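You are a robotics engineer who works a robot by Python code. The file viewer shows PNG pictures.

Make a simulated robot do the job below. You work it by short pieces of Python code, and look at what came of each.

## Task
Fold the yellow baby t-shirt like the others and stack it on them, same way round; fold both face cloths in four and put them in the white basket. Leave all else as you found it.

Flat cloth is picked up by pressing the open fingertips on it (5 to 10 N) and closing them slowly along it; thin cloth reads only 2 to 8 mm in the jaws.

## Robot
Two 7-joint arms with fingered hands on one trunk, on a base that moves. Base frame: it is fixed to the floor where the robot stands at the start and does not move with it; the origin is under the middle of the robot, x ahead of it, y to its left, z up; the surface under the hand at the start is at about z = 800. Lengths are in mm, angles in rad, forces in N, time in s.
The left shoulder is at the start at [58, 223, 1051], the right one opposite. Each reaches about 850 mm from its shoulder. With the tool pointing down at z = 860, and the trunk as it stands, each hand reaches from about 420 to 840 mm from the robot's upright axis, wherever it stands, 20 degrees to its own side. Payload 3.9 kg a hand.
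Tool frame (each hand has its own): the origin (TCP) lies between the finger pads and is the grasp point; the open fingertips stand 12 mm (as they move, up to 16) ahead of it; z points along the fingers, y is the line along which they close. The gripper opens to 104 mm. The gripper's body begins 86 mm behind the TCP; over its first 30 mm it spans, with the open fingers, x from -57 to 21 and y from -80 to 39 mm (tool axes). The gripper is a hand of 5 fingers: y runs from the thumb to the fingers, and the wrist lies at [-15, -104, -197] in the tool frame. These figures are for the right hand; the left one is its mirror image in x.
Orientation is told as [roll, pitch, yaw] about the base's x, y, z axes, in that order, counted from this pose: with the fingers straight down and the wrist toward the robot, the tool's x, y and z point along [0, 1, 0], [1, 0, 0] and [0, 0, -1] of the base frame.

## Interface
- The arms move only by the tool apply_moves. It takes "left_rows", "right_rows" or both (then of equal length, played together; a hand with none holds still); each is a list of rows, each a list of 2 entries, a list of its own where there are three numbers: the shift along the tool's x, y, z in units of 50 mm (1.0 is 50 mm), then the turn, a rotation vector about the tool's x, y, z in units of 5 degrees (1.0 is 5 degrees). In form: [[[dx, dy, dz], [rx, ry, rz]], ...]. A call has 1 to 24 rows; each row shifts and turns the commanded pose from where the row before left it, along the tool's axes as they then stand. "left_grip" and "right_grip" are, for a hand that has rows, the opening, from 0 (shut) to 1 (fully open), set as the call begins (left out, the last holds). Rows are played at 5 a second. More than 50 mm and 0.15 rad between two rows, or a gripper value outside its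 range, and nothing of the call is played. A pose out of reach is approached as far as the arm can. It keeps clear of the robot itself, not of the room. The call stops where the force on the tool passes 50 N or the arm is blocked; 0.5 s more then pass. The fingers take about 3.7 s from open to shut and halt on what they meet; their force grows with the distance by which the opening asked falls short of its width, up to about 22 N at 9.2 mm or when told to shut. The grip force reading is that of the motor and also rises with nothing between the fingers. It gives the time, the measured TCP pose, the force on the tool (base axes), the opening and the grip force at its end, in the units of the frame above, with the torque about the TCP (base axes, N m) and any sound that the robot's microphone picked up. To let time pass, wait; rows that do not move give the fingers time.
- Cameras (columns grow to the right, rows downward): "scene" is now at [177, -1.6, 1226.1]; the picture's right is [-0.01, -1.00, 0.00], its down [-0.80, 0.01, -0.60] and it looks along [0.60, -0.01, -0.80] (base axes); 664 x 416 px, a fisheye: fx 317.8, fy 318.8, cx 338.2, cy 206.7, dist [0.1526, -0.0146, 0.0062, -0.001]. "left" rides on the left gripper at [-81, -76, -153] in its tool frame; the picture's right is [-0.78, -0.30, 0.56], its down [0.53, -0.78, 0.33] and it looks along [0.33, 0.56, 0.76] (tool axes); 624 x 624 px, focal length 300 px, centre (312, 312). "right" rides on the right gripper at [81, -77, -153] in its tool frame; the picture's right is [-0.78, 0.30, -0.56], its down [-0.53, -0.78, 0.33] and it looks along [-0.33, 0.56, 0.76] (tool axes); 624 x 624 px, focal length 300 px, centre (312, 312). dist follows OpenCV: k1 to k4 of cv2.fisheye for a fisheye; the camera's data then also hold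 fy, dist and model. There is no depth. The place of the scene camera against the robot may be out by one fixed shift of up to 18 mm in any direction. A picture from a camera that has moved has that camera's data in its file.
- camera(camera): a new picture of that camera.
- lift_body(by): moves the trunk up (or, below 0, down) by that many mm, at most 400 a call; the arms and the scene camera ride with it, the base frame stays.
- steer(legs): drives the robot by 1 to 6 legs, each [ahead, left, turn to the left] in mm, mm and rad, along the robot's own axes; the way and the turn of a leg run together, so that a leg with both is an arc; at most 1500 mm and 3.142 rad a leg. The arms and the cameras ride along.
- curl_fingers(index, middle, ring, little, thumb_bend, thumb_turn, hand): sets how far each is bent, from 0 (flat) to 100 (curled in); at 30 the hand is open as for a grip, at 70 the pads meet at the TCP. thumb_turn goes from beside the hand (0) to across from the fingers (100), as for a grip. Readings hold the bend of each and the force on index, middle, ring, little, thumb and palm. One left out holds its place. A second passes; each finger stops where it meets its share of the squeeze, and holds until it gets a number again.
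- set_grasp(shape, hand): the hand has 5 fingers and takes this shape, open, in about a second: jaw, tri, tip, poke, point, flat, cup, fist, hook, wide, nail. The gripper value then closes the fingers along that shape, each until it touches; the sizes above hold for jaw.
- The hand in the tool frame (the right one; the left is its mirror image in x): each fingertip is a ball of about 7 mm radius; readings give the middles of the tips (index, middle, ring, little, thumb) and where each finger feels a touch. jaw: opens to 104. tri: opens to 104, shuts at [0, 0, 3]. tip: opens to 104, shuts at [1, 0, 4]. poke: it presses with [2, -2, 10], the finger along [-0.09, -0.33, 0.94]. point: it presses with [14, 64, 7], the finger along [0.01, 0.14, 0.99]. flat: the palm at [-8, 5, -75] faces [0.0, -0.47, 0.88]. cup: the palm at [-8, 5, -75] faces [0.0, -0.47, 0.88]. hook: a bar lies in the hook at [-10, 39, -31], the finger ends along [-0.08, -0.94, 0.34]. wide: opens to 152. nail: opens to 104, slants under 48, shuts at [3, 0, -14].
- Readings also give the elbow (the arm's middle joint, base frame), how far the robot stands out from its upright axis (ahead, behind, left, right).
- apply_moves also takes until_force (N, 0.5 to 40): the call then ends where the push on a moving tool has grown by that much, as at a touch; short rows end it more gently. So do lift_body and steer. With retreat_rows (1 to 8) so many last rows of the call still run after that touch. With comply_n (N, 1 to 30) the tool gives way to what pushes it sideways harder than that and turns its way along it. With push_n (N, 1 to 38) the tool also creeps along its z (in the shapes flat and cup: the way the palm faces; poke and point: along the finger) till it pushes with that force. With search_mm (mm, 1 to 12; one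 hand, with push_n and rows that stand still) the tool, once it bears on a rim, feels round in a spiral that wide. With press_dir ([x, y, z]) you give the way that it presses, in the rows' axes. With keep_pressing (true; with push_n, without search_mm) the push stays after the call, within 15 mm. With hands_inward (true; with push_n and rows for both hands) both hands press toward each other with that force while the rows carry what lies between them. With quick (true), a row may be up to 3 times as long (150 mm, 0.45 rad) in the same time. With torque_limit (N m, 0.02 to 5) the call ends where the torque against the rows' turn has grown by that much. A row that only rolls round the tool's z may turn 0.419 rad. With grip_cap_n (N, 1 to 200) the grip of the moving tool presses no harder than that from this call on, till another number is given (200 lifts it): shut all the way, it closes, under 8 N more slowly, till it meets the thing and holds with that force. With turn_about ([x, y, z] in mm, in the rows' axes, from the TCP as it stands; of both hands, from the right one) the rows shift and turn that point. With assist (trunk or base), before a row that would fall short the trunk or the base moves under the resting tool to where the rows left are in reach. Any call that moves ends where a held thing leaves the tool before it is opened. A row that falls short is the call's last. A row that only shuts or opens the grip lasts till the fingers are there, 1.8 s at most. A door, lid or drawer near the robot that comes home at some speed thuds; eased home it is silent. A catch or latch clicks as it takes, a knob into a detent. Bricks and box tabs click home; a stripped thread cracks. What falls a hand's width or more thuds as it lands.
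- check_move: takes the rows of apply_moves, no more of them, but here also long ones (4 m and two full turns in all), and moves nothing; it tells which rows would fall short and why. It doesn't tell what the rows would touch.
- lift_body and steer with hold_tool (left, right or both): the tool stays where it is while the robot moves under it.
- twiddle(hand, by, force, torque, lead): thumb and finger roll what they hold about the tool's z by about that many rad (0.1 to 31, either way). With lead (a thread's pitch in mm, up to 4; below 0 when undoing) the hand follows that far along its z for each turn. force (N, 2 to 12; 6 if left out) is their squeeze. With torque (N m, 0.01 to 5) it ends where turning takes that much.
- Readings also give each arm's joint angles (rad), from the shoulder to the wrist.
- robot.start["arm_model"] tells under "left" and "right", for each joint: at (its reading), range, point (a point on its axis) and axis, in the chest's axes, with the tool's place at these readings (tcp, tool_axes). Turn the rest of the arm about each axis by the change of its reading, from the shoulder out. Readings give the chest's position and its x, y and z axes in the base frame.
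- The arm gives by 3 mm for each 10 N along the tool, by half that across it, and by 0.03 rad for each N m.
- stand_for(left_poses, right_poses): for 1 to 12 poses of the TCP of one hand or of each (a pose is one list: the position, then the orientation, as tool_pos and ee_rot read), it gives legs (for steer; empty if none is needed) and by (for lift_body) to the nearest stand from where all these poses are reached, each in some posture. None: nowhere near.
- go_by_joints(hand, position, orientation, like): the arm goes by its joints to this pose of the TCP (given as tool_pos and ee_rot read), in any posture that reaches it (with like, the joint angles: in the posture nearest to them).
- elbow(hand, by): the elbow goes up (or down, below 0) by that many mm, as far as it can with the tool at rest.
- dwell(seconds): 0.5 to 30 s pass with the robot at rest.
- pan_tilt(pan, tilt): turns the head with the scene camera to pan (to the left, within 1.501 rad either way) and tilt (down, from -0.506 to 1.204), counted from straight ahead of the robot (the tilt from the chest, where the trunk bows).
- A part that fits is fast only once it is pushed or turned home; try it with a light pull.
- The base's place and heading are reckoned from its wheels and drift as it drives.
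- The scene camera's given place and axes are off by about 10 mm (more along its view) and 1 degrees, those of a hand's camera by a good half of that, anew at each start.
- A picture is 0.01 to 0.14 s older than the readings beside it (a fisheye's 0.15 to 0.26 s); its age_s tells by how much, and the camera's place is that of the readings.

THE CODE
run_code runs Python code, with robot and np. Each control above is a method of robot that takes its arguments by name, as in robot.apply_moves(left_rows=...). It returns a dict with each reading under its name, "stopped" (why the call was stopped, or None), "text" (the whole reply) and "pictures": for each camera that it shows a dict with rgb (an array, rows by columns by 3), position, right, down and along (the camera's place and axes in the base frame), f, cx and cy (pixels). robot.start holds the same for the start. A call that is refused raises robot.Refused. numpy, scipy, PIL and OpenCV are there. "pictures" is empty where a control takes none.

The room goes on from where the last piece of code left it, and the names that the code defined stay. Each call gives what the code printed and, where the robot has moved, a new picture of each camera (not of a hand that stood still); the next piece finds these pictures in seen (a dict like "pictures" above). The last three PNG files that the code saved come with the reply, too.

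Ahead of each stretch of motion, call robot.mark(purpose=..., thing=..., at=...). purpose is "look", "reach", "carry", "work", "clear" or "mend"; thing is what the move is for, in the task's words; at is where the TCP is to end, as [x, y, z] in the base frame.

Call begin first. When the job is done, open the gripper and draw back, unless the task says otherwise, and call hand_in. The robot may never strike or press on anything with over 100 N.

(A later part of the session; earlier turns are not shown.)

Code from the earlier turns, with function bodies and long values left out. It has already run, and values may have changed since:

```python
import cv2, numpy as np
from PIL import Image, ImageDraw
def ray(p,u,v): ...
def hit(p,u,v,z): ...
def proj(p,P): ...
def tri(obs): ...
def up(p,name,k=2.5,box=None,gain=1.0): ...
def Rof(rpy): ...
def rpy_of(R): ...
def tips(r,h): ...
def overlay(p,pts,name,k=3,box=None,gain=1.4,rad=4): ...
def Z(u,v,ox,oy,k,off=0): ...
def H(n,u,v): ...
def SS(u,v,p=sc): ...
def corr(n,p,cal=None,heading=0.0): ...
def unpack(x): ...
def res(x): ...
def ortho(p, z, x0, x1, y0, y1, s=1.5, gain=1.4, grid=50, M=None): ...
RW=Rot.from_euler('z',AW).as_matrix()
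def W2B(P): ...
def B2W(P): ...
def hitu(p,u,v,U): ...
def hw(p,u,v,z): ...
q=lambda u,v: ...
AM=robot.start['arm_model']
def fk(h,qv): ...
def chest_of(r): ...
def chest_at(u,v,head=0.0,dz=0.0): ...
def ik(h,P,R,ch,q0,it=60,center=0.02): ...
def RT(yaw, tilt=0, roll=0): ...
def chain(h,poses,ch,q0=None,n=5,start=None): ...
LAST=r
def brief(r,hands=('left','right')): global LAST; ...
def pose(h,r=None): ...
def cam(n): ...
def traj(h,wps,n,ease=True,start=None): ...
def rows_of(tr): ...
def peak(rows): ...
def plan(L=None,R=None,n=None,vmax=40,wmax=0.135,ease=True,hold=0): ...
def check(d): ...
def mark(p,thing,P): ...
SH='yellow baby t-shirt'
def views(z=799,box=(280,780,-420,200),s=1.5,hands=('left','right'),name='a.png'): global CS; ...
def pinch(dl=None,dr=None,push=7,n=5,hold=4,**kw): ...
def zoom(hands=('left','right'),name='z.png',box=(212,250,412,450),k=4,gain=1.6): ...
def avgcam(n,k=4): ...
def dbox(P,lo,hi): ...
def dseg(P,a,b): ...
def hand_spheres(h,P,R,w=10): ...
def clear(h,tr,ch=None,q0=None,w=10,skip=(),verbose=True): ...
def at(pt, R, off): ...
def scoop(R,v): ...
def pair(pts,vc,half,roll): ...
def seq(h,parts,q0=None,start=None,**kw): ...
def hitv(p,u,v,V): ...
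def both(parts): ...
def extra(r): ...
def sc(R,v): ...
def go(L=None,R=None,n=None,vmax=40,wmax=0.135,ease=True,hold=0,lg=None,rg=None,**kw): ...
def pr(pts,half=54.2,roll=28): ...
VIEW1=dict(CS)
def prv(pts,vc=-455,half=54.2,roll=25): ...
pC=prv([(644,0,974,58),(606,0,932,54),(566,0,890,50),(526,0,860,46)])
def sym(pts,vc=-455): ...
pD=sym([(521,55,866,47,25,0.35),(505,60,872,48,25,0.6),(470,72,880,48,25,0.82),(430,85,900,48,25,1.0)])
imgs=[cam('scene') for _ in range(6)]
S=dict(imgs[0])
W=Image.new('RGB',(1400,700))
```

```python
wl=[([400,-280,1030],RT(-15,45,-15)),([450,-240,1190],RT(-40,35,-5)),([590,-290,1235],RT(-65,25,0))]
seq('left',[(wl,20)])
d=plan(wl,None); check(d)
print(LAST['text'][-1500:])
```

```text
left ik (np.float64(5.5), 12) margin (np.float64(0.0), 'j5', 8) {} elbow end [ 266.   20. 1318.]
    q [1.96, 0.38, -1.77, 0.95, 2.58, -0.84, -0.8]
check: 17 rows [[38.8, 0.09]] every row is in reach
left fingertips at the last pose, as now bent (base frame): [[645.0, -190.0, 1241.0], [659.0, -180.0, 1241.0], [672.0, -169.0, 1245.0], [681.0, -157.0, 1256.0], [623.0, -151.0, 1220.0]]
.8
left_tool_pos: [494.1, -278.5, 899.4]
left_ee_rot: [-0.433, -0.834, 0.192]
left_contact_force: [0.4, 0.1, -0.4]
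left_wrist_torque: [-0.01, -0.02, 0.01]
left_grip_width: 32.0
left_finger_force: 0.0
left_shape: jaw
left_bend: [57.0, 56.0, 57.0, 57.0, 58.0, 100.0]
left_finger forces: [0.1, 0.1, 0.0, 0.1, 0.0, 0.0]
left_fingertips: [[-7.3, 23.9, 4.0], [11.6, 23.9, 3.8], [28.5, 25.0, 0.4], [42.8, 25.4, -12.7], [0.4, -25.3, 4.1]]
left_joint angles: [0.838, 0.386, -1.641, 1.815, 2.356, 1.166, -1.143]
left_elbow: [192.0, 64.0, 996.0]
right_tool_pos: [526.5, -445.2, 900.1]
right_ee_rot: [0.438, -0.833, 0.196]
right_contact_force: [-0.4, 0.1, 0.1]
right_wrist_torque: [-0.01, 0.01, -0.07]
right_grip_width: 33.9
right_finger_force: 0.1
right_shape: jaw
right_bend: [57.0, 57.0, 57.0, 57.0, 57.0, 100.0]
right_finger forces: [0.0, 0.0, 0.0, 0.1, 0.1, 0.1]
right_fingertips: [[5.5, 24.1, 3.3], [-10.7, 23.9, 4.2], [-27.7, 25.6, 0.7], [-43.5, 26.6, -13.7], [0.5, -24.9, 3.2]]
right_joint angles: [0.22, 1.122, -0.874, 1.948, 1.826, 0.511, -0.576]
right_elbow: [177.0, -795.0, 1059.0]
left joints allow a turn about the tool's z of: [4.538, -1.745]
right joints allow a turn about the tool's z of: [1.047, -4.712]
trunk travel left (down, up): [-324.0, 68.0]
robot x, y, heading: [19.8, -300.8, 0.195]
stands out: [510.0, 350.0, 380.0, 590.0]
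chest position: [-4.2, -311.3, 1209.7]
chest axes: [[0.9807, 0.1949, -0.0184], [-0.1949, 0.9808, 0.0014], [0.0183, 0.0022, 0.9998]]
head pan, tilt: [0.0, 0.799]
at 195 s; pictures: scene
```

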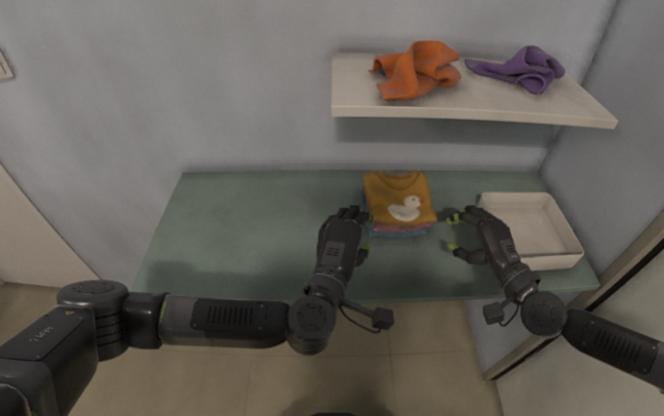

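```python
print(np.round(AM['left']['range'],2).tolist()); print(np.round(AM['right']['range'],2).tolist())
qv=np.array(LAST['left_joint angles']); ch=chest_of(LAST)
for P,R in traj('left',wl,17):
    qv,err,ea,pts=ik('left',W2B(P),R,ch,qv); print(P.round(),np.round(qv,2),round(err,1),pts[3].round())
```

```text
[[-1.15, 2.97], [-0.4, 2.57], [-2.57, 2.57], [0.03, 2.51], [-2.86, 2.86], [-2.01, 2.01], [-3.0, 3.0]]
[[-1.15, 2.97], [-0.4, 2.57], [-2.57, 2.57], [0.03, 2.51], [-2.86, 2.86], [-2.01, 2.01], [-3.0, 3.0]]
[ 430. -370.  899.] [ 0.8  0.4 -1.6  1.8  2.4  1.2 -1.1] 0.0 [201.  23. 997.]
[ 425. -361.  909.] [ 0.8  0.4 -1.6  1.9  2.4  1.2 -1.2] 0.0 [ 200.   35. 1003.]
[ 418. -348.  924.] [ 0.9  0.5 -1.6  1.9  2.4  1.2 -1.2] 0.0 [ 200.   52. 1013.]
[ 411. -330.  945.] [ 0.9  0.6 -1.6  2.1  2.5  1.2 -1.3] 0.0 [ 199.   75. 1029.]
[ 405. -311.  972.] [ 1.   0.6 -1.6  2.2  2.6  1.1 -1.3] 0.0 [ 197.   99. 1051.]
[ 401. -294. 1000.] [ 1.1  0.7 -1.6  2.3  2.7  1.1 -1.4] 0.0 [ 195.  120. 1076.]
[ 400. -280. 1029.] [ 1.1  0.8 -1.6  2.3  2.8  1.1 -1.4] 0.0 [ 195.  137. 1105.]
[ 402. -269. 1061.] [ 1.9  0.7 -2.2  2.4  2.9  1.1 -0.9] 0.0 [ 224.  121. 1273.]
[ 410. -259. 1098.] [ 2.3  0.6 -2.5  2.4  2.9  0.9 -0.7] 0.9 [ 197.  101. 1367.]
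[ 420. -249. 1134.] [ 2.4  0.6 -2.6  2.3  2.9  0.7 -0.6] 2.3 [ 162.  106. 1402.]
[ 433. -243. 1165.] [ 2.5  0.7 -2.6  2.2  2.8  0.4 -0.6] 6.0 [ 140.  111. 1417.]
[ 448. -240. 1188.] [ 2.6  0.7 -2.5  2.1  2.7  0.2 -0.5] 0.0 [ 133.  112. 1422.]
[ 466. -242. 1203.] [ 2.5  0.7 -2.4  1.9  2.5  0.  -0.3] 0.0 [ 145.  119. 1405.]
[ 492. -249. 1216.] [ 2.3  0.7 -2.2  1.8  2.5 -0.2 -0.4] 0.0 [ 173.  121. 1375.]
[ 524. -261. 1227.] [ 2.2  0.7 -2.   1.5  2.5 -0.4 -0.5] 0.0 [ 206.  103. 1350.]
[ 553. -273. 1232.] [ 2.1  0.6 -1.9  1.3  2.5 -0.6 -0.7] 0.0 [ 234.   74. 1336.]
[ 576. -283. 1235.] [ 2.   0.5 -1.8  1.1  2.6 -0.8 -0.7] 0.0 [ 254.   44. 1326.]
[ 590. -290. 1235.] [ 2.   0.4 -1.8  0.9  2.6 -0.8 -0.8] 0.0 [ 266.   20. 1319.]
at 195 s; pictures: none, as the robot has not moved
```

```python
def score(h,wps,n=18,q0=None,start=None,ch=None):
    qv=np.array(q0 if q0 is not None else LAST[h+'_joint angles']); ch=ch or chest_of(LAST); lo,hi=np.array(AM[h]['range']).T
    tot=0; mg=9; we=0; mx=0
    for P,R in traj(h,wps,n,start=start):
        q2,err,ea,pts=ik(h,W2B(P),R,ch,qv,it=25); tot+=np.abs(q2-qv).sum(); mx=max(mx,np.abs(q2-qv).max()); qv=q2; mg=min(mg,np.minimum(qv-lo,hi-qv).min()); we=max(we,err)
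    return round(tot,1),round(mx,2),round(mg,2),round(we,1),qv.round(2)
for y1,t1,r1 in [(-15,45,-15),(-25,50,-25),(-10,50,-35),(-35,45,-10),(-20,30,-35)]:
  for y2,t2,r2 in [(-40,35,-5),(-45,40,-20),(-25,35,-30),(-60,35,-5)]:
    w=[([430,-290,1030],RT(y1,t1,r1)),([470,-250,1190],RT(y2,t2,r2)),([590,-290,1235],RT(-65,25,0))]
    print((y1,t1,r1),(y2,t2,r2),score('left',w))
```

```text
(-15, 45, -15) (-40, 35, -5) (np.float64(11.3), np.float64(0.49), np.float64(0.0), np.float64(0.8), array([ 2. ,  0.4, -1.8,  0.9,  2.6, -0.8, -0.8]))
(-15, 45, -15) (-45, 40, -20) (np.float64(9.5), np.float64(0.36), np.float64(0.0), np.float64(0.0), array([ 1.9,  0.4, -1.8,  0.9,  2.6, -0.8, -0.8]))
(-15, 45, -15) (-25, 35, -30) (np.float64(10.9), np.float64(0.69), np.float64(0.0), np.float64(0.1), array([ 1.9,  0.4, -1.8,  0.9,  2.6, -0.8, -0.8]))
(-15, 45, -15) (-60, 35, -5) (np.float64(9.6), np.float64(0.52), np.float64(0.0), np.float64(0.0), array([ 1.9,  0.4, -1.8,  0.9,  2.6, -0.8, -0.8]))
(-25, 50, -25) (-40, 35, -5) (np.float64(10.7), np.float64(0.39), np.float64(0.04), np.float64(0.0), array([ 2. ,  0.4, -1.8,  0.9,  2.6, -0.8, -0.8]))
(-25, 50, -25) (-45, 40, -20) (np.float64(7.5), np.float64(0.21), np.float64(0.16), np.float64(0.0), array([ 1.9,  0.4, -1.8,  0.9,  2.6, -0.8, -0.8]))
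(-25, 50, -25) (-25, 35, -30) (np.float64(9.7), np.float64(0.33), np.float64(0.05), np.float64(0.0), array([ 1.9,  0.4, -1.8,  0.9,  2.6, -0.8, -0.8]))
(-25, 50, -25) (-60, 35, -5) (np.float64(7.6), np.float64(0.26), np.float64(0.14), np.float64(0.0), array([ 1.9,  0.4, -1.8,  0.9,  2.6, -0.8, -0.8]))
(-10, 50, -35) (-40, 35, -5) (np.float64(10.9), np.float64(0.45), np.float64(0.02), np.float64(0.0), array([ 2. ,  0.4, -1.8,  0.9,  2.6, -0.8, -0.8]))
(-10, 50, -35) (-45, 40, -20) (np.float64(7.8), np.float64(0.23), np.float64(0.11), np.float64(0.0), array([ 1.9,  0.4, -1.8,  0.9,  2.6, -0.8, -0.8]))
(-10, 50, -35) (-25, 35, -30) (np.float64(9.9), np.float64(0.4), np.float64(0.03), np.float64(0.0), array([ 1.9,  0.4, -1.8,  0.9,  2.6, -0.8, -0.8]))
(-10, 50, -35) (-60, 35, -5) (np.float64(8.1), np.float64(0.27), np.float64(0.09), np.float64(0.0), array([ 1.9,  0.4, -1.8,  0.9,  2.6, -0.8, -0.8]))
(-35, 45, -10) (-40, 35, -5) (np.float64(10.6), np.float64(0.34), np.float64(0.03), np.float64(0.0), array([ 2. ,  0.4, -1.8,  0.9,  2.6, -0.8, -0.8]))
(-35, 45, -10) (-45, 40, -20) (np.float64(8.3), np.float64(0.2), np.float64(0.06), np.float64(0.0), array([ 1.9,  0.4, -1.8,  0.9,  2.6, -0.8, -0.8]))
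(-35, 45, -10) (-25, 35, -30) (np.float64(9.9), np.float64(0.29), np.float64(0.03), np.float64(0.0), array([ 1.9,  0.4, -1.8,  0.9,  2.6, -0.8, -0.8]))
(-35, 45, -10) (-60, 35, -5) (np.float64(8.2), np.float64(0.26), np.float64(0.06), np.float64(0.0), array([ 1.9,  0.4, -1.8,  0.9,  2.6, -0.8, -0.8]))
(-20, 30, -35) (-40, 35, -5) (np.float64(10.4), np.float64(0.3), np.float64(0.03), np.float64(0.0), array([ 2. ,  0.4, -1.8,  0.9,  2.6, -0.8, -0.8]))
(-20, 30, -35) (-45, 40, -20) (np.float64(8.4), np.float64(0.3), np.float64(0.03), np.float64(0.0), array([ 1.9,  0.4, -1.7,  0.9,  2.5, -0.8, -0.8]))
(-20, 30, -35) (-25, 35, -30) (np.float64(9.7), np.float64(0.3), np.float64(0.01), np.float64(0.0), array([ 1.9,  0.4, -1.7,  0.9,  2.5, -0.8, -0.8]))
(-20, 30, -35) (-60, 35, -5) (np.float64(8.3), np.float64(0.32), np.float64(0.02), np.float64(0.0), array([ 1.9,  0.4, -1.8,  0.9,  2.6, -0.8, -0.8]))
at 195 s; pictures: none, as the robot has not moved
```

```python
wl=[([425,-290,1030],RT(-25,50,-25)),([470,-245,1185],RT(-48,40,-18)),([585,-295,1225],RT(-65,30,0))]
seq('left',[(wl,18)])
OC='orange face cloth'; PC='purple face cloth'
mark('reach',OC,[585,-295,1225])
r=go(wl,None,vmax=45)
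CS={n:cam(n) for n in ('scene','left')}
overlay(CS['left'],[],'z.png',k=3,box=(230,200,624,560),gain=1.3)
```

```text
left ik (np.float64(0.0), 18) margin (np.float64(0.17), 'j5', 9) {} elbow end [ 264.   42. 1299.]
    q [1.89, 0.44, -1.71, 1.07, 2.56, -0.73, -0.81]
t 198.2 stopped: None {}
  left W [ 584.8 -294.2 1225. ] z [0.21, -0.46, -0.86] y [0.37, -0.78, 0.5] F [ 0.7 -0.1 -0.2] w 32.0 gf 0.1 ff [0.0, 0.1, 0.0, 0.0, 0.0, 0.0] elb [ 268.   46. 1287.] q [1.847, 0.456, -1.606, 1.08, 2.443, -0.756, -0.754]
at 198 s; pictures: scene, left, z.png
```

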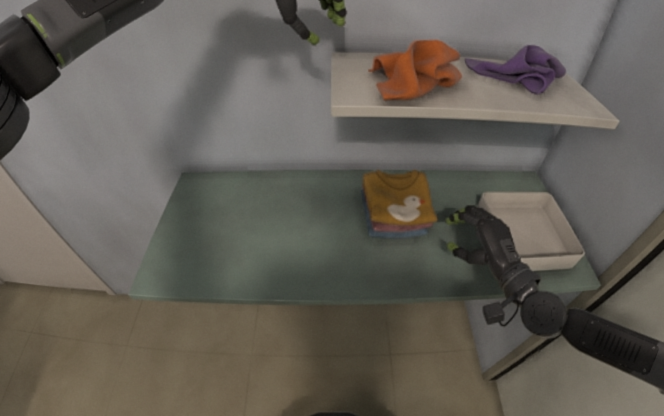

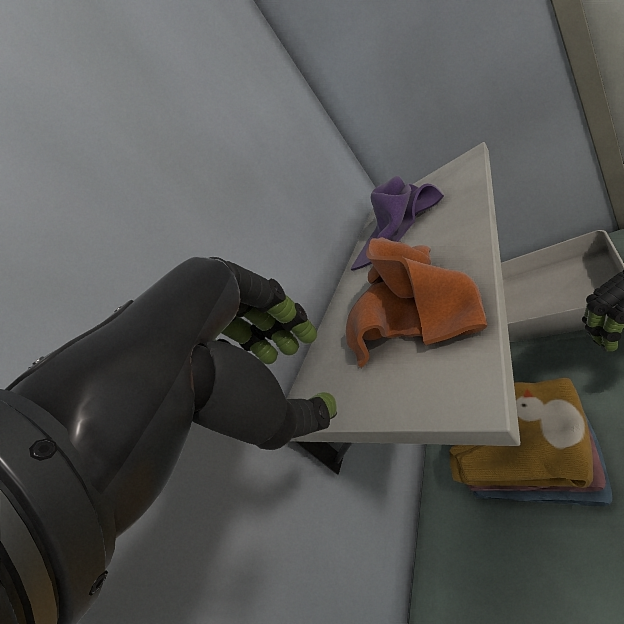

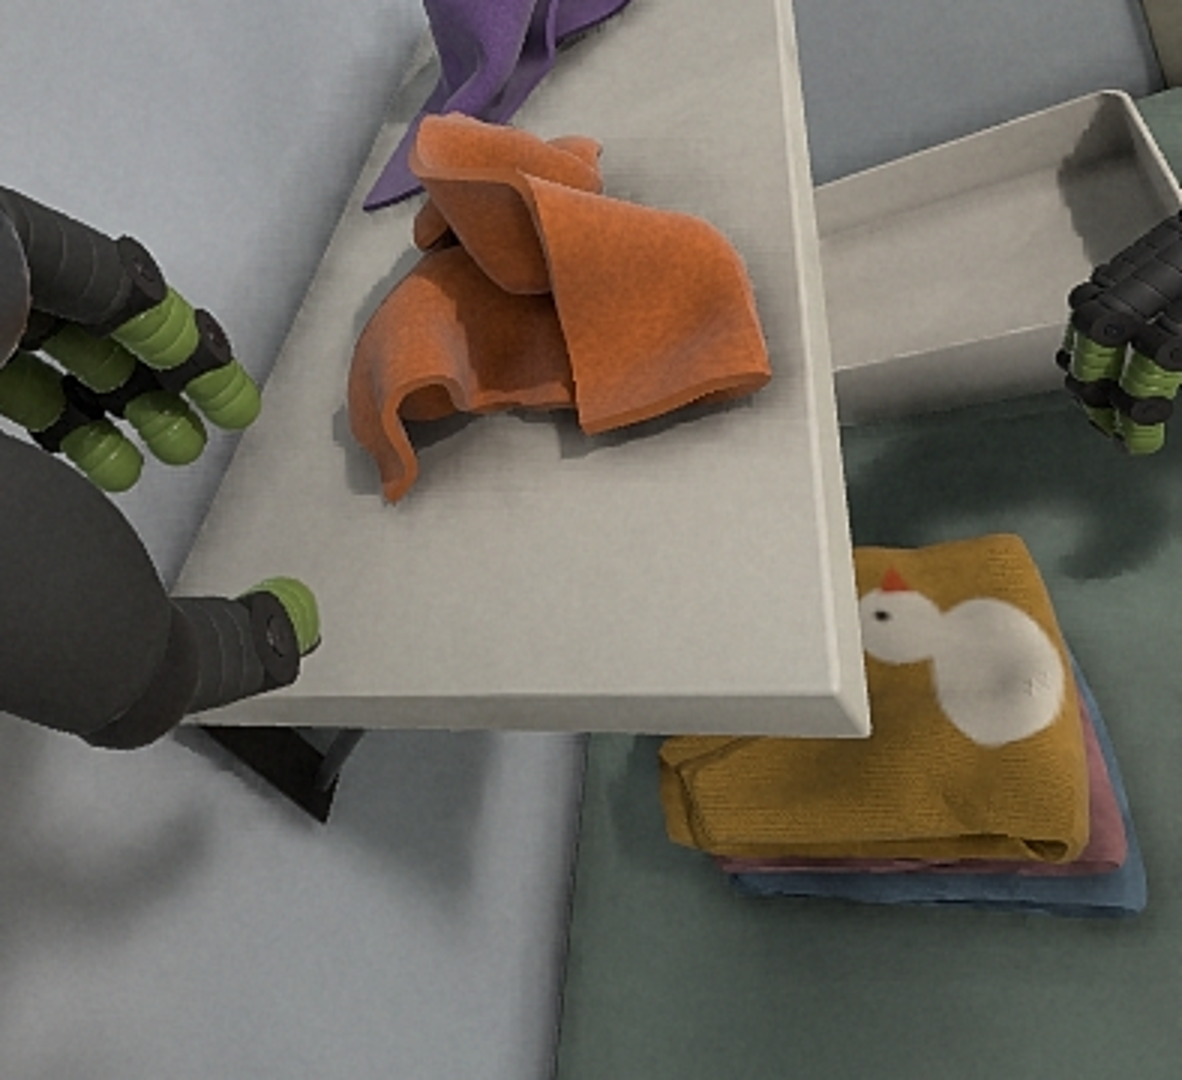

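```python
L_=CS['left']; 
def zl(x,y): return (230+x/3-.5,200+y/3-.5)
def zs(x,y): return (355+x/6-.5,25+y/6-.5)
PT={}
for nm,a,b in [('A',(393,500),(85,277)),('B',(587,428),(133,357)),('F',(768,378),(178,447)),('arch',(425,382),(130,203)),('peak',(522,180),(352,100)),('peak2',(422,130),(500,97)),('purpleA',(365,207),(660,205)),('low',(470,410),(195,325))]:
    X,e=tri([(L_,*zl(*a)),(S,*zs(*b))]); PT[nm]=B2W(X); print(nm,B2W(X).round(),np.round(e,1))
print(hw(L_,*zl(393,500),1131).round(), hw(L_,*zl(836,690),1129).round())
im=ortho(L_,1140,480,740,-760,-300,s=2.8,M=W2B); im.save('a.png')
overlay(L_,[],'z.png',k=6,box=(335,165,505,375),gain=1.5)
```

```text
A [ 630. -372. 1134.] [0.4 0.4]
B [ 559. -379. 1141.] [0.5 0.5]
F [ 512. -386. 1138.] [0.4 0.4]
arch [ 594. -379. 1173.] [0.7 0.7]
peak [ 555. -426. 1209.] [8.8 8.8]
peak2 [ 602. -483. 1204.] [0.7 0.7]
purpleA [ 711. -585. 1137.] [0.7 0.7]
low [ 607. -405. 1132.] [3.1 3.1]
[ 634. -375. 1131.] [ 505. -305. 1129.]
at 198 s; pictures: a.png, z.png
```

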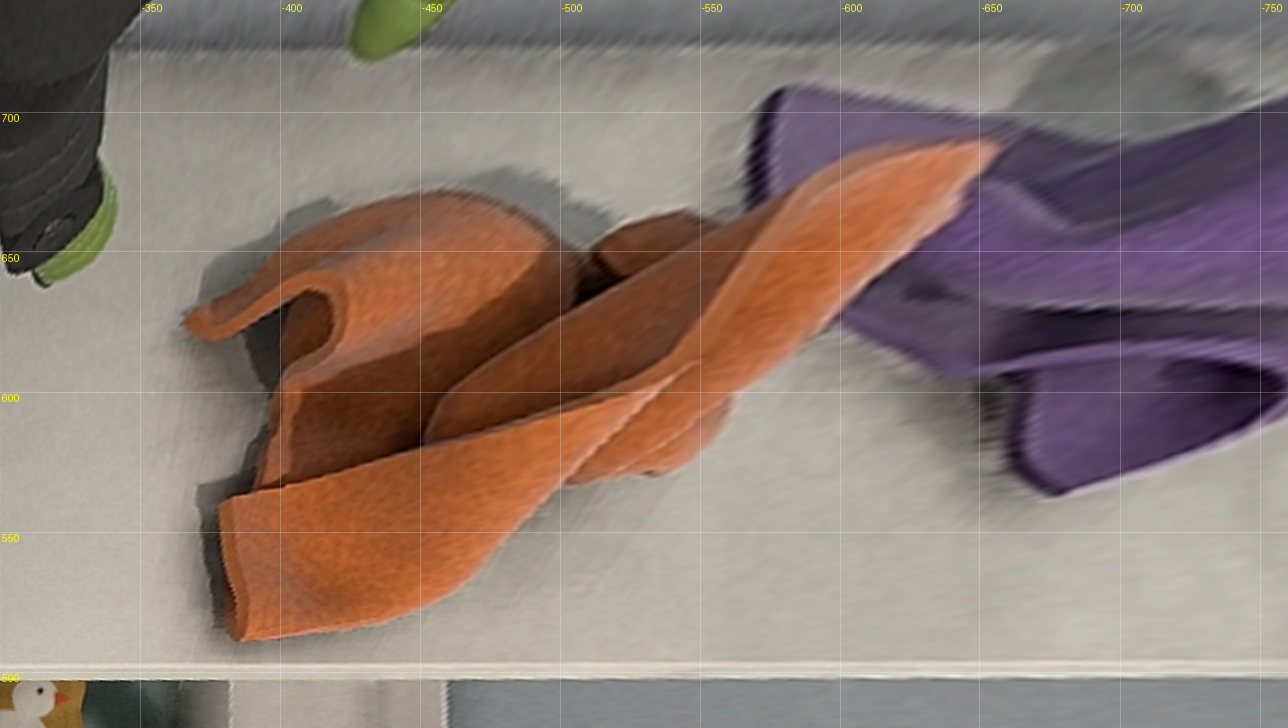

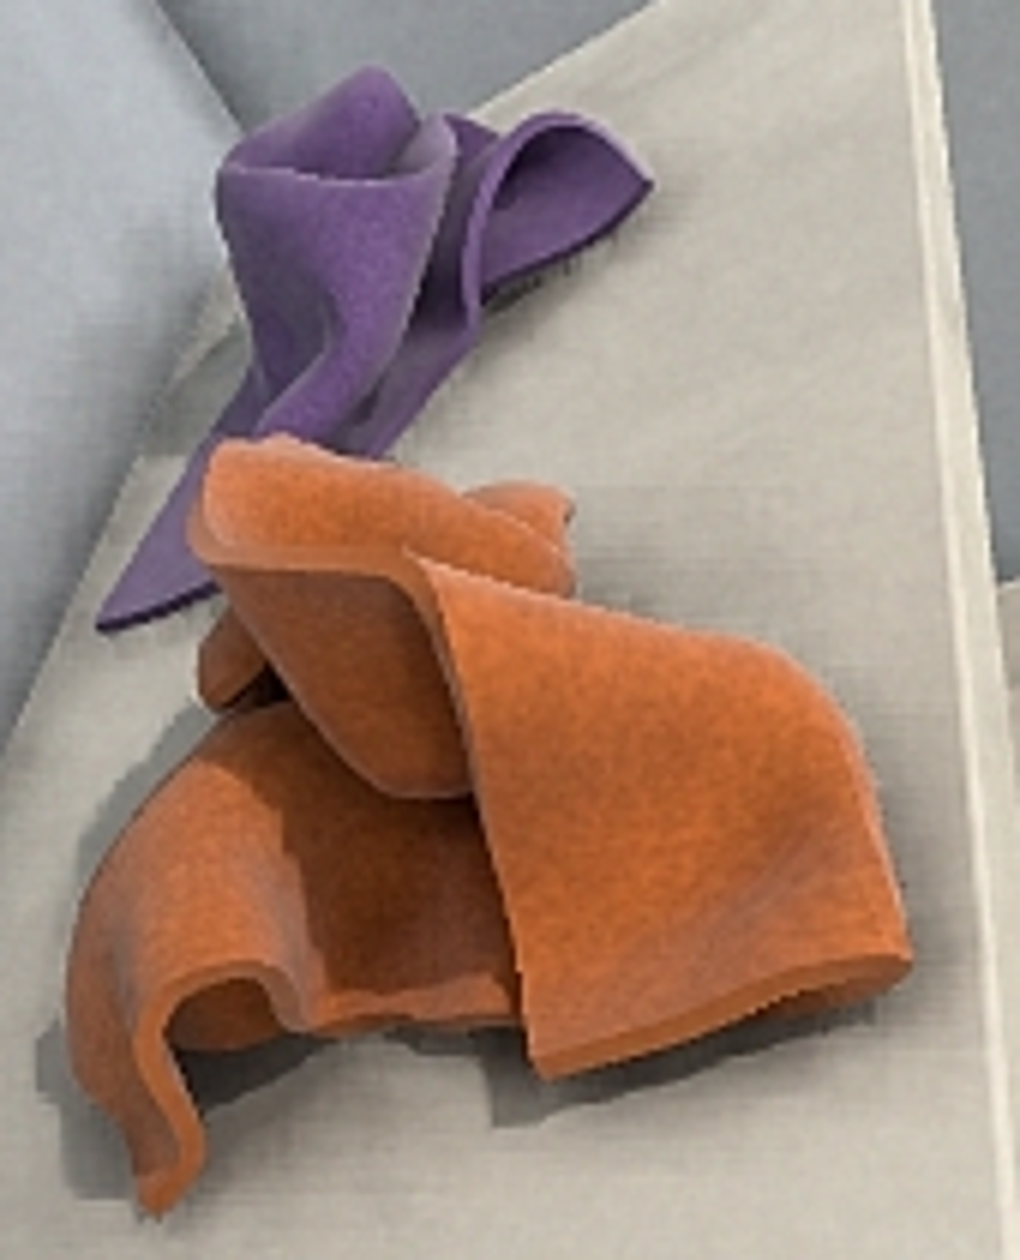

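```python
def RZY(z,y):
    z=np.array(z,float); z/=np.linalg.norm(z); y=np.array(y,float); y-=z*(y@z); y/=np.linalg.norm(y)
    return RW@np.column_stack([np.cross(y,z),y,z])
RA=RZY((0.2,-0.88,-0.42),(0.68,-0.17,0.72)); RAw=RW.T@RA; print(RAw.round(2))
V1=CS['left']
PA=np.array([615,-390,1164.])
pre=PA-RAw[:,2]*45
seq('left',[([(pre,RA)],8),([(PA,RA)],4)])
mark('reach',OC,pre)
r=go([(pre,RA)],None,lg=24)
CS={n:cam(n) for n in ('scene','left')}
overlay(CS['left'],[W2B(PT[k]) for k in ('A','B','F','arch','low')],'z.png',k=4,box=(250,200,550,480),gain=1.4)
```

```text
[[ 0.7  0.7  0.2]
 [ 0.4 -0.2 -0.9]
 [-0.6  0.7 -0.4]]
left ik (np.float64(0.0), 8) margin (np.float64(0.27), 'j5', 7) {'shelf': (36, 'thb2', 8), 'brk': (59, 'thb2', 8)} elbow end [ 272.   39. 1143.]
    q [1.35, 0.43, -1.22, 1.23, 2.58, -0.22, -0.68]
left ik (np.float64(0.0), 4) margin (np.float64(0.29), 'j5', 0) {'shelf': (15, 'thb', 4), 'strut': (45, 'thb', 4), 'brk': (38, 'thb', 4)} elbow end [ 282.    0. 1129.]
    q [1.31, 0.31, -1.19, 1.13, 2.55, -0.22, -0.72]
t 200.8 stopped: None {}
  left W [ 607.  -349.8 1182.7] z [0.21, -0.88, -0.43] y [0.68, -0.19, 0.71] F [ 0.3 -0.1 -0.8] w 24.3 gf 0.0 ff [0.1, 0.1, 0.1, 0.1, 0.0, 0.1] elb [ 272.   40. 1139.] q [1.333, 0.429, -1.19, 1.246, 2.44, -0.23, -0.557]
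at 201 s; pictures: scene, left, z.png
```

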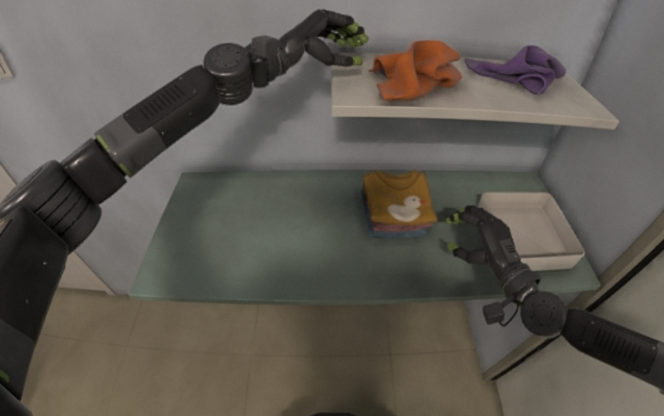

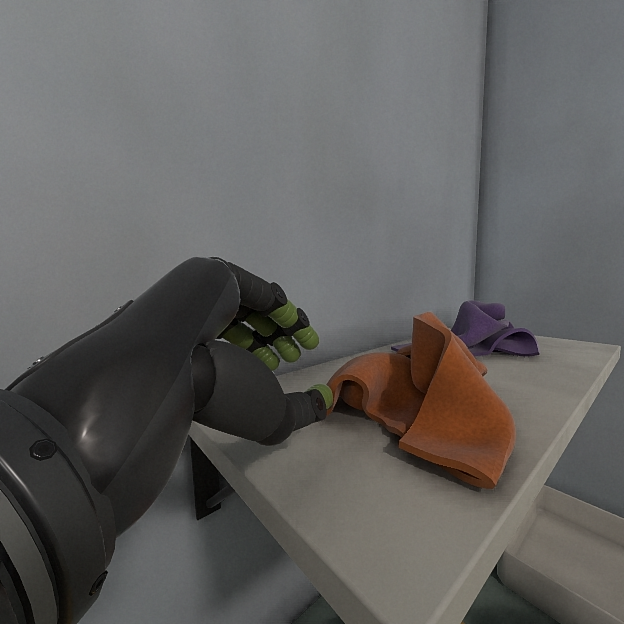

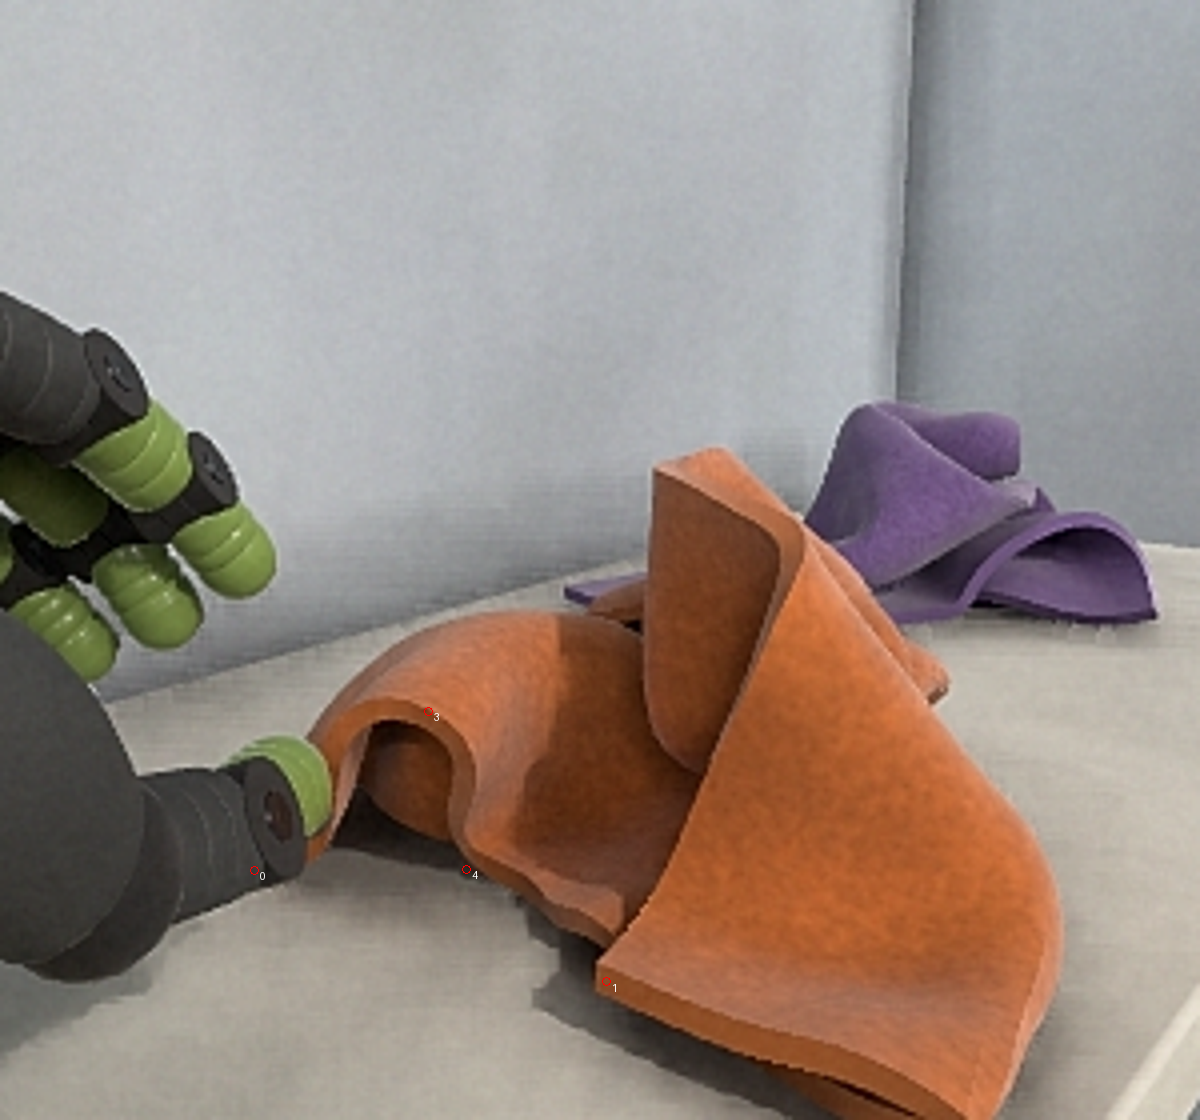

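```python
def curve3d(p1,c1,p2,c2,n=200):
    c2=np.array(c2,float); s=np.r_[0,np.cumsum(np.linalg.norm(np.diff(c2,axis=0),axis=1))]; ss=np.linspace(0,s[-1],n)
    d=np.c_[np.interp(ss,s,c2[:,0]),np.interp(ss,s,c2[:,1])]
    for a in c1:
        rs=[tri([(p1,*a),(p2,*b)]) for b in d]; e=np.array([x[1][0] for x in rs])
        loc=[i for i in range(n) if (i==0 or e[i]<e[i-1]) and (i==n-1 or e[i]<=e[i+1]) and e[i]<2]
        print(np.round(a),[(round(i/n,2),B2W(rs[i][0]).round().tolist(),round(e[i],1)) for i in loc])
def unz(pts,box,k): return [(box[0]+x/k-.5,box[1]+y/k-.5) for x,y in pts]
V2=CS['left']
curve3d(V1,unz([(185,1170),(175,1110),(150,1050),(160,1005),(200,975),(260,972),(280,1000),(305,1025),(400,1005)],(335,165),6),
        V2,unz([(310,860),(335,810),(350,760),(360,725),(385,708),(430,718),(465,760),(460,810),(470,850),(530,880),(615,925)],(250,200),4))
print(tips(LAST,'left') is not None and [B2W(t).round().tolist() for t in tips(LAST,'left')])
```

```text
[365. 360.] [(0.0, [627.0, -381.0, 1134.0], np.float64(1.0))]
[364. 350.] [(0.09, [628.0, -389.0, 1140.0], np.float64(0.0))]
[360. 340.] [(0.2, [627.0, -393.0, 1151.0], np.float64(0.1))]
[361. 332.] [(0.3, [612.0, -385.0, 1166.0], np.float64(0.1))]
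[368. 327.] [(0.4, [604.0, -389.0, 1167.0], np.float64(0.0))]
[378. 326.] [(0.52, [601.0, -397.0, 1158.0], np.float64(0.0)), (0.53, [603.0, -399.0, 1156.0], np.float64(0.0)), (0.72, [667.0, -484.0, 1087.0], np.float64(0.1))]
[381. 331.] [(0.47, [582.0, -371.0, 1173.0], np.float64(0.0)), (0.58, [601.0, -396.0, 1152.0], np.float64(0.0)), (0.69, [634.0, -439.0, 1115.0], np.float64(0.1))]
[385. 335.] [(0.46, [568.0, -354.0, 1183.0], np.float64(0.0)), (0.61, [592.0, -385.0, 1155.0], np.float64(0.0)), (0.63, [596.0, -391.0, 1150.0], np.float64(0.0))]
[401. 332.] [(0.84, [593.0, -410.0, 1132.0], np.float64(0.1))]
[[616.0, -359.0, 1198.0], [628.0, -351.0, 1187.0], [640.0, -340.0, 1180.0], [650.0, -325.0, 1179.0], [594.0, -349.0, 1167.0]]
at 201 s; pictures: none, as the robot has not moved
```

```python
w=[([620,-379,1167],RA),([629,-405,1165],RA)]
seq('left',[(w,6)])
mark('reach',OC,[624,-403,1160])
r=go(w,None,n=6,hold=1)
p1=cam('left')
r=go([([624,-404,1160],RA)],None,n=4,hold=3,lg=0)
p2=cam('left')
W=Image.new('RGB',(1400,700))
for i,p in enumerate((p1,p2)): W.paste(overlay(p,[],None,k=3.5,box=(230,230,430,430),gain=1.5),(700*i,0))
W.save('z.png')
```

```text
left ik (np.float64(0.0), 6) margin (np.float64(0.42), 'j5', 0) {'shelf': (16, 'thb', 5), 'strut': (43, 'thb', 5), 'brk': (39, 'thb', 5)} elbow end [ 287.  -28. 1124.]
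    q [1.29, 0.22, -1.11, 1.02, 2.43, -0.28, -0.68]
t 202.4 stopped: None {}
  left W [ 628.7 -405.1 1165.1] z [0.2, -0.89, -0.42] y [0.68, -0.18, 0.71] F [ 0.5  0.4 -0.6] w 24.3 gf 0.0 ff [0.0, 0.0, 0.0, 0.0, 0.0, 0.0] elb [ 286.  -24. 1122.] q [1.285, 0.223, -1.096, 1.033, 2.393, -0.271, -0.648]
t 204.2 stopped: None {}
  left W [ 624.  -404.3 1159.8] z [0.2, -0.89, -0.42] y [0.68, -0.18, 0.71] F [ 0.8 -0.3 -0.4] w 0.0 gf 21.7 ff [0.0, 0.1, 0.0, 0.0, 0.1, 0.0] elb [ 284.  -20. 1118.] q [1.271, 0.237, -1.101, 1.065, 2.388, -0.255, -0.644]
at 204 s; pictures: scene, left, z.png
```

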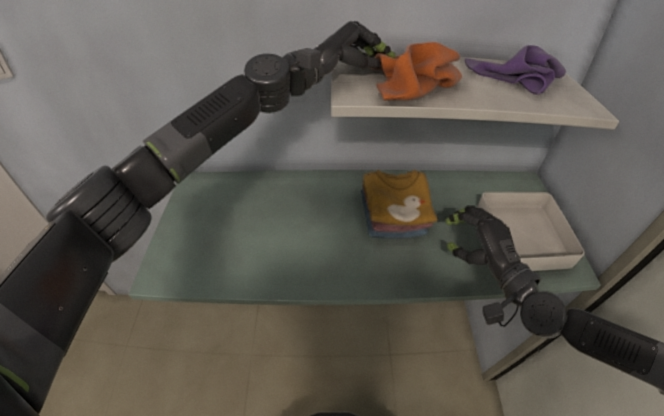

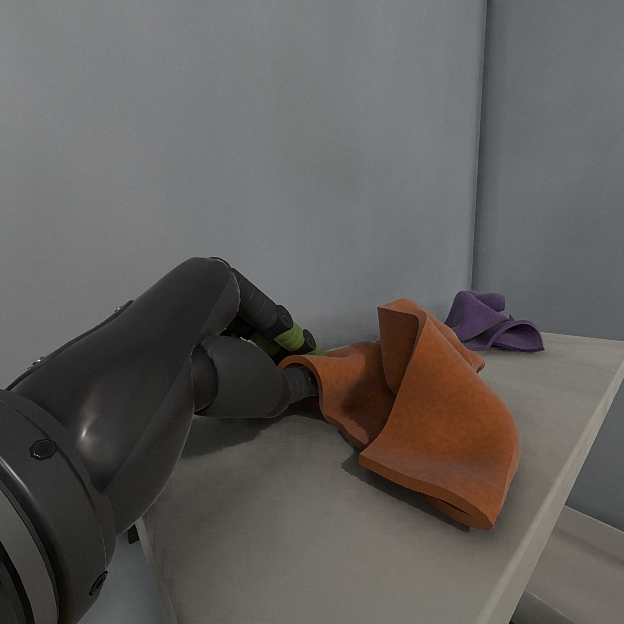

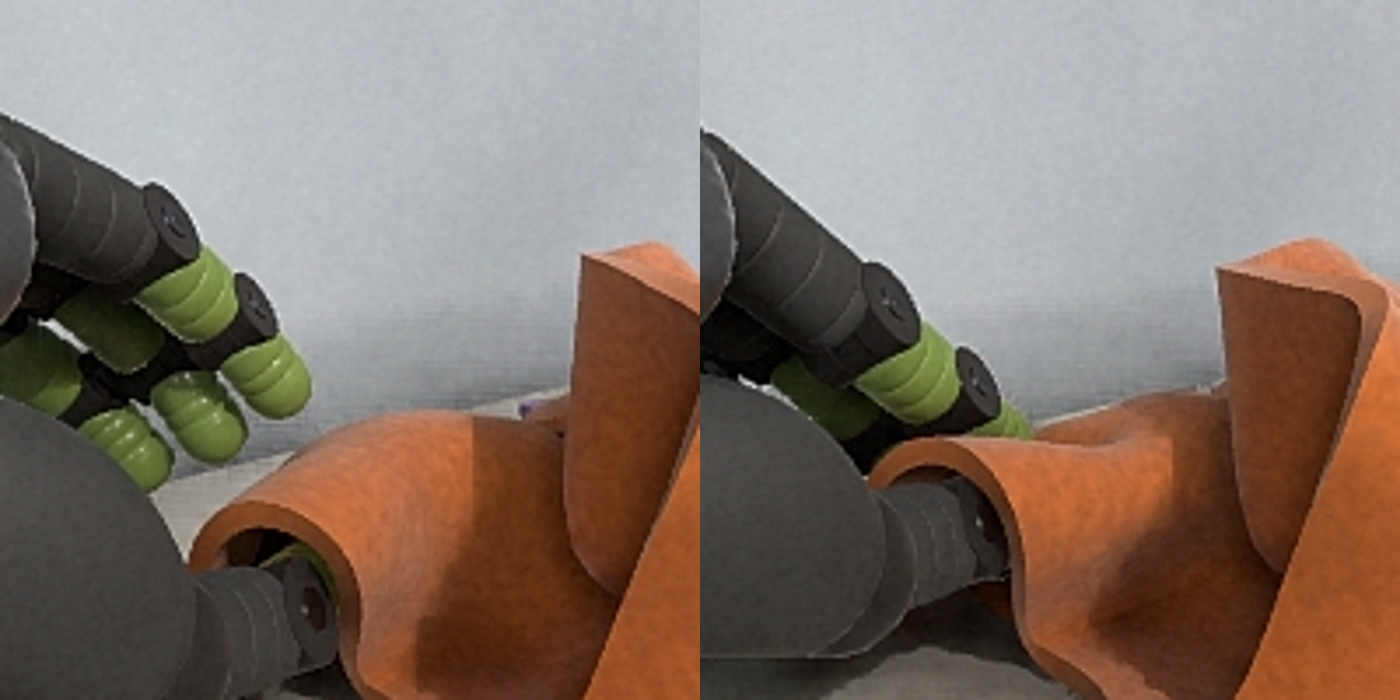

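```python
w=[([612,-370,1235],RA),([575,-260,1285],RT(-30,45,-30)),([520,-140,1255],RT(-15,42,-25)),([490,-90,1170],RT(-10,38,-20))]
seq('left',[(w,20)]); print(score('left',w))
check(plan(w,None))
```

```text
left ik (np.float64(70.5), 20) margin (np.float64(0.0), 'j3', 15) {'shelf': (11, 'thb', 0), 'strut': (40, 'thb', 0), 'brk': (34, 'thb', 0)} elbow end [  82.  195. 1350.]
    q [2.6, 1.04, -2.57, 2.08, 2.86, 0.28, -0.67]
(np.float64(8.2), np.float64(0.46), np.float64(0.0), np.float64(70.5), array([ 2.6,  1. , -2.6,  2.1,  2.9,  0.3, -0.7]))
check: 15 rows [[38.37, 0.09]] every row is in reach
left fingertips at the last pose, as now bent (base frame): [[506.0, 2.0, 1172.0], [507.0, 18.0, 1167.0], [505.0, 35.0, 1163.0], [502.0, 52.0, 1170.0], [496.0, 8.0, 1162.0]]
at 205 s; pictures: scene
```

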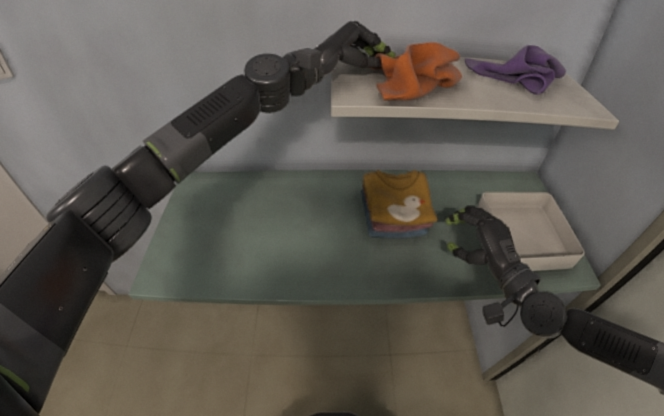

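```python
res=[]
for y2,t2,r2 in [(-30,45,-30),(-45,45,-25),(-55,45,-15)]:
  for y3,t3,r3 in [(-15,42,-25),(-35,42,-20),(-30,30,-30),(-30,55,-20),(-20,55,-35),(-45,40,-10)]:
    w=[([612,-370,1235],RA),([575,-270,1275],RT(y2,t2,r2)),([525,-185,1240],RT((y2+y3)/2,(t2+t3)/2,(r2+r3)/2)),([480,-150,1160],RT(y3,t3,r3))]
    print((y2,t2,r2),(y3,t3,r3),*score('left',w))
```

```text
(-30, 45, -30) (-15, 42, -25) 7.1 0.24 0.06 0.0 [ 2.4  1.  -2.5  2.1  2.6  0.3 -0.4]
(-30, 45, -30) (-35, 42, -20) 3.9 0.08 0.45 0.0 [ 1.6  1.2 -1.5  1.9  2.3 -0.3 -0.5]
(-30, 45, -30) (-30, 30, -30) 3.6 0.08 0.45 0.0 [ 1.7  1.1 -1.6  1.8  2.3 -0.5 -0.2]
(-30, 45, -30) (-30, 55, -20) 5.3 0.14 0.45 0.0 [ 1.1  1.2 -1.1  2.   2.3 -0.1 -0.7]
(-30, 45, -30) (-20, 55, -35) 5.8 0.17 0.35 0.0 [ 0.9  1.1 -0.8  1.9  2.5 -0.2 -0.8]
(-30, 45, -30) (-45, 40, -10) 3.9 0.08 0.45 0.0 [ 1.6  1.1 -1.5  1.9  2.3 -0.4 -0.5]
(-45, 45, -25) (-15, 42, -25) 9.3 0.64 0.04 0.0 [ 2.4  1.  -2.5  2.1  2.6  0.3 -0.4]
(-45, 45, -25) (-35, 42, -20) 4.2 0.11 0.45 0.0 [ 1.5  1.2 -1.4  1.9  2.2 -0.3 -0.4]
(-45, 45, -25) (-30, 30, -30) 4.1 0.11 0.45 0.0 [ 1.6  1.1 -1.5  1.8  2.2 -0.5 -0.2]
(-45, 45, -25) (-30, 55, -20) 4.9 0.12 0.45 0.0 [ 1.1  1.2 -1.1  2.   2.4 -0.1 -0.7]
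(-45, 45, -25) (-20, 55, -35) 5.3 0.14 0.33 0.0 [ 0.9  1.1 -0.8  1.9  2.5 -0.1 -0.9]
(-45, 45, -25) (-45, 40, -10) 4.0 0.11 0.45 0.0 [ 1.5  1.1 -1.4  1.9  2.2 -0.4 -0.5]
(-55, 45, -15) (-15, 42, -25) 10.6 0.68 0.43 0.1 [ 1.5  1.2 -1.4  2.1  0.6 -0.3  1.3]
(-55, 45, -15) (-35, 42, -20) 4.7 0.12 0.45 0.0 [ 1.5  1.2 -1.4  1.9  2.2 -0.3 -0.4]
(-55, 45, -15) (-30, 30, -30) 4.5 0.1 0.45 0.0 [ 1.6  1.1 -1.5  1.8  2.2 -0.5 -0.1]
(-55, 45, -15) (-30, 55, -20) 5.1 0.14 0.45 0.0 [ 1.1  1.2 -1.1  2.   2.4 -0.1 -0.7]
(-55, 45, -15) (-20, 55, -35) 5.6 0.14 0.33 0.0 [ 0.9  1.1 -0.8  1.9  2.5 -0.1 -0.9]
(-55, 45, -15) (-45, 40, -10) 4.5 0.11 0.45 0.0 [ 1.5  1.1 -1.4  1.9  2.1 -0.4 -0.5]
at 205 s; pictures: none, as the robot has not moved
```

```python
w=[([612,-372,1240],RA),([575,-270,1290],RT(-32,45,-30)),([525,-170,1250],RT(-33,43,-25)),([480,-130,1165],RT(-33,42,-20))]
seq('left',[(w,20)])
mark('carry',OC,[480,-130,1165])
r=go(w,None,n=17)
CS={n:cam(n) for n in ('scene','left','right')}
overlay(CS['scene'],[],'s.png',k=4,box=(170,20,430,270),gain=1.4)
```

```text
left ik (np.float64(0.0), 20) margin (np.float64(0.44), 'j5', 5) {'shelf': (11, 'thb', 0), 'strut': (40, 'thb', 0), 'brk': (34, 'thb', 0)} elbow end [ 109.  218. 1211.]
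    q [1.58, 1.21, -1.5, 1.88, 2.3, -0.28, -0.46]
t 209.5 stopped: None {}
  left W [ 481.9 -129.3 1165. ] z [0.34, -0.63, -0.7] y [0.62, -0.41, 0.67] F [ 0.5  0.  -1. ] w 0.0 gf 21.9 ff [0.1, 0.0, 0.1, 0.1, 0.0, 0.0] elb [ 111.  219. 1209.] q [1.574, 1.203, -1.487, 1.869, 2.299, -0.297, -0.463]
at 210 s; pictures: scene, left, s.png
```

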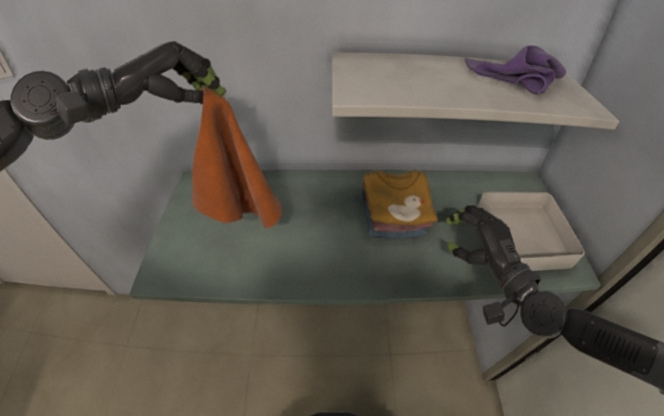

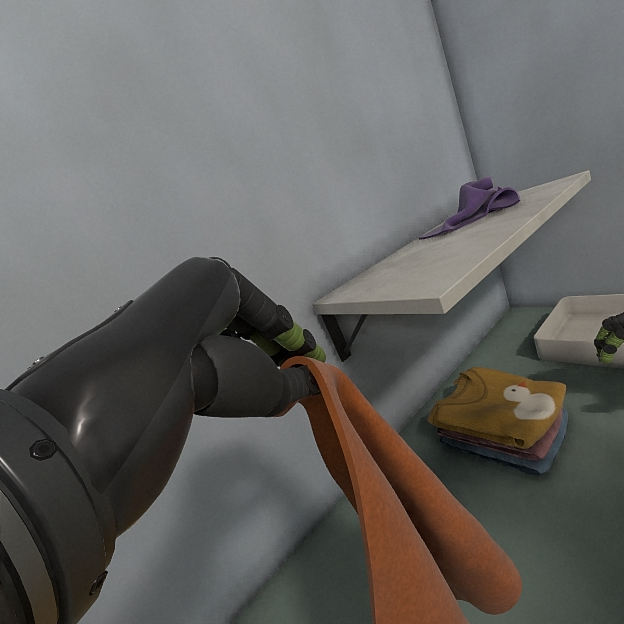

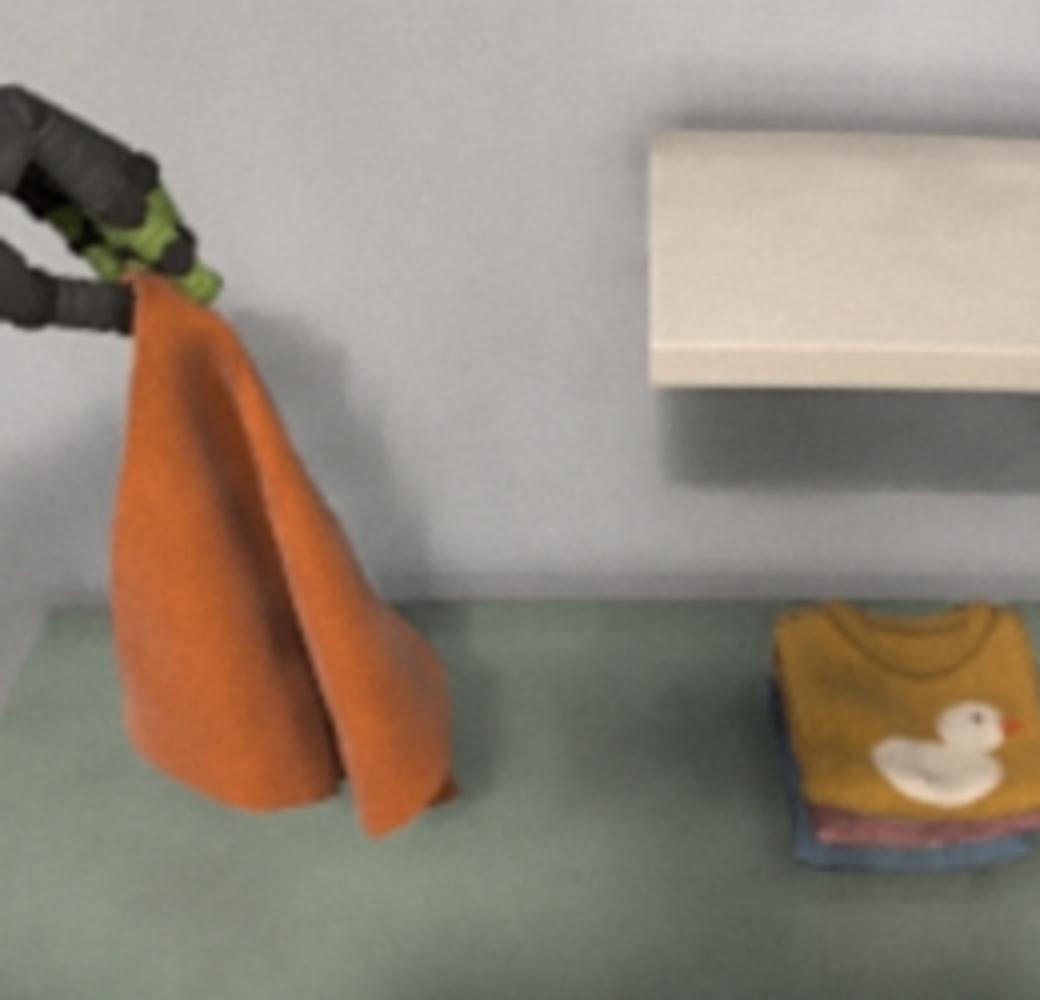

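```python
def avg(n,k=4):
    imgs=[cam(n) for _ in range(k)]; S=dict(imgs[0]); S['rgb']=np.mean([i['rgb'].astype(float) for i in imgs],0); return S
CS={n:avg(n) for n in ('scene','left','right')}
overlay(CS['right'],[],'z.png',k=1.6,gain=1.6)
overlay(CS['scene'],[],'s.png',k=7,box=(180,80,300,240),gain=1.6)
```

```text
at 214 s; pictures: z.png, s.png
```

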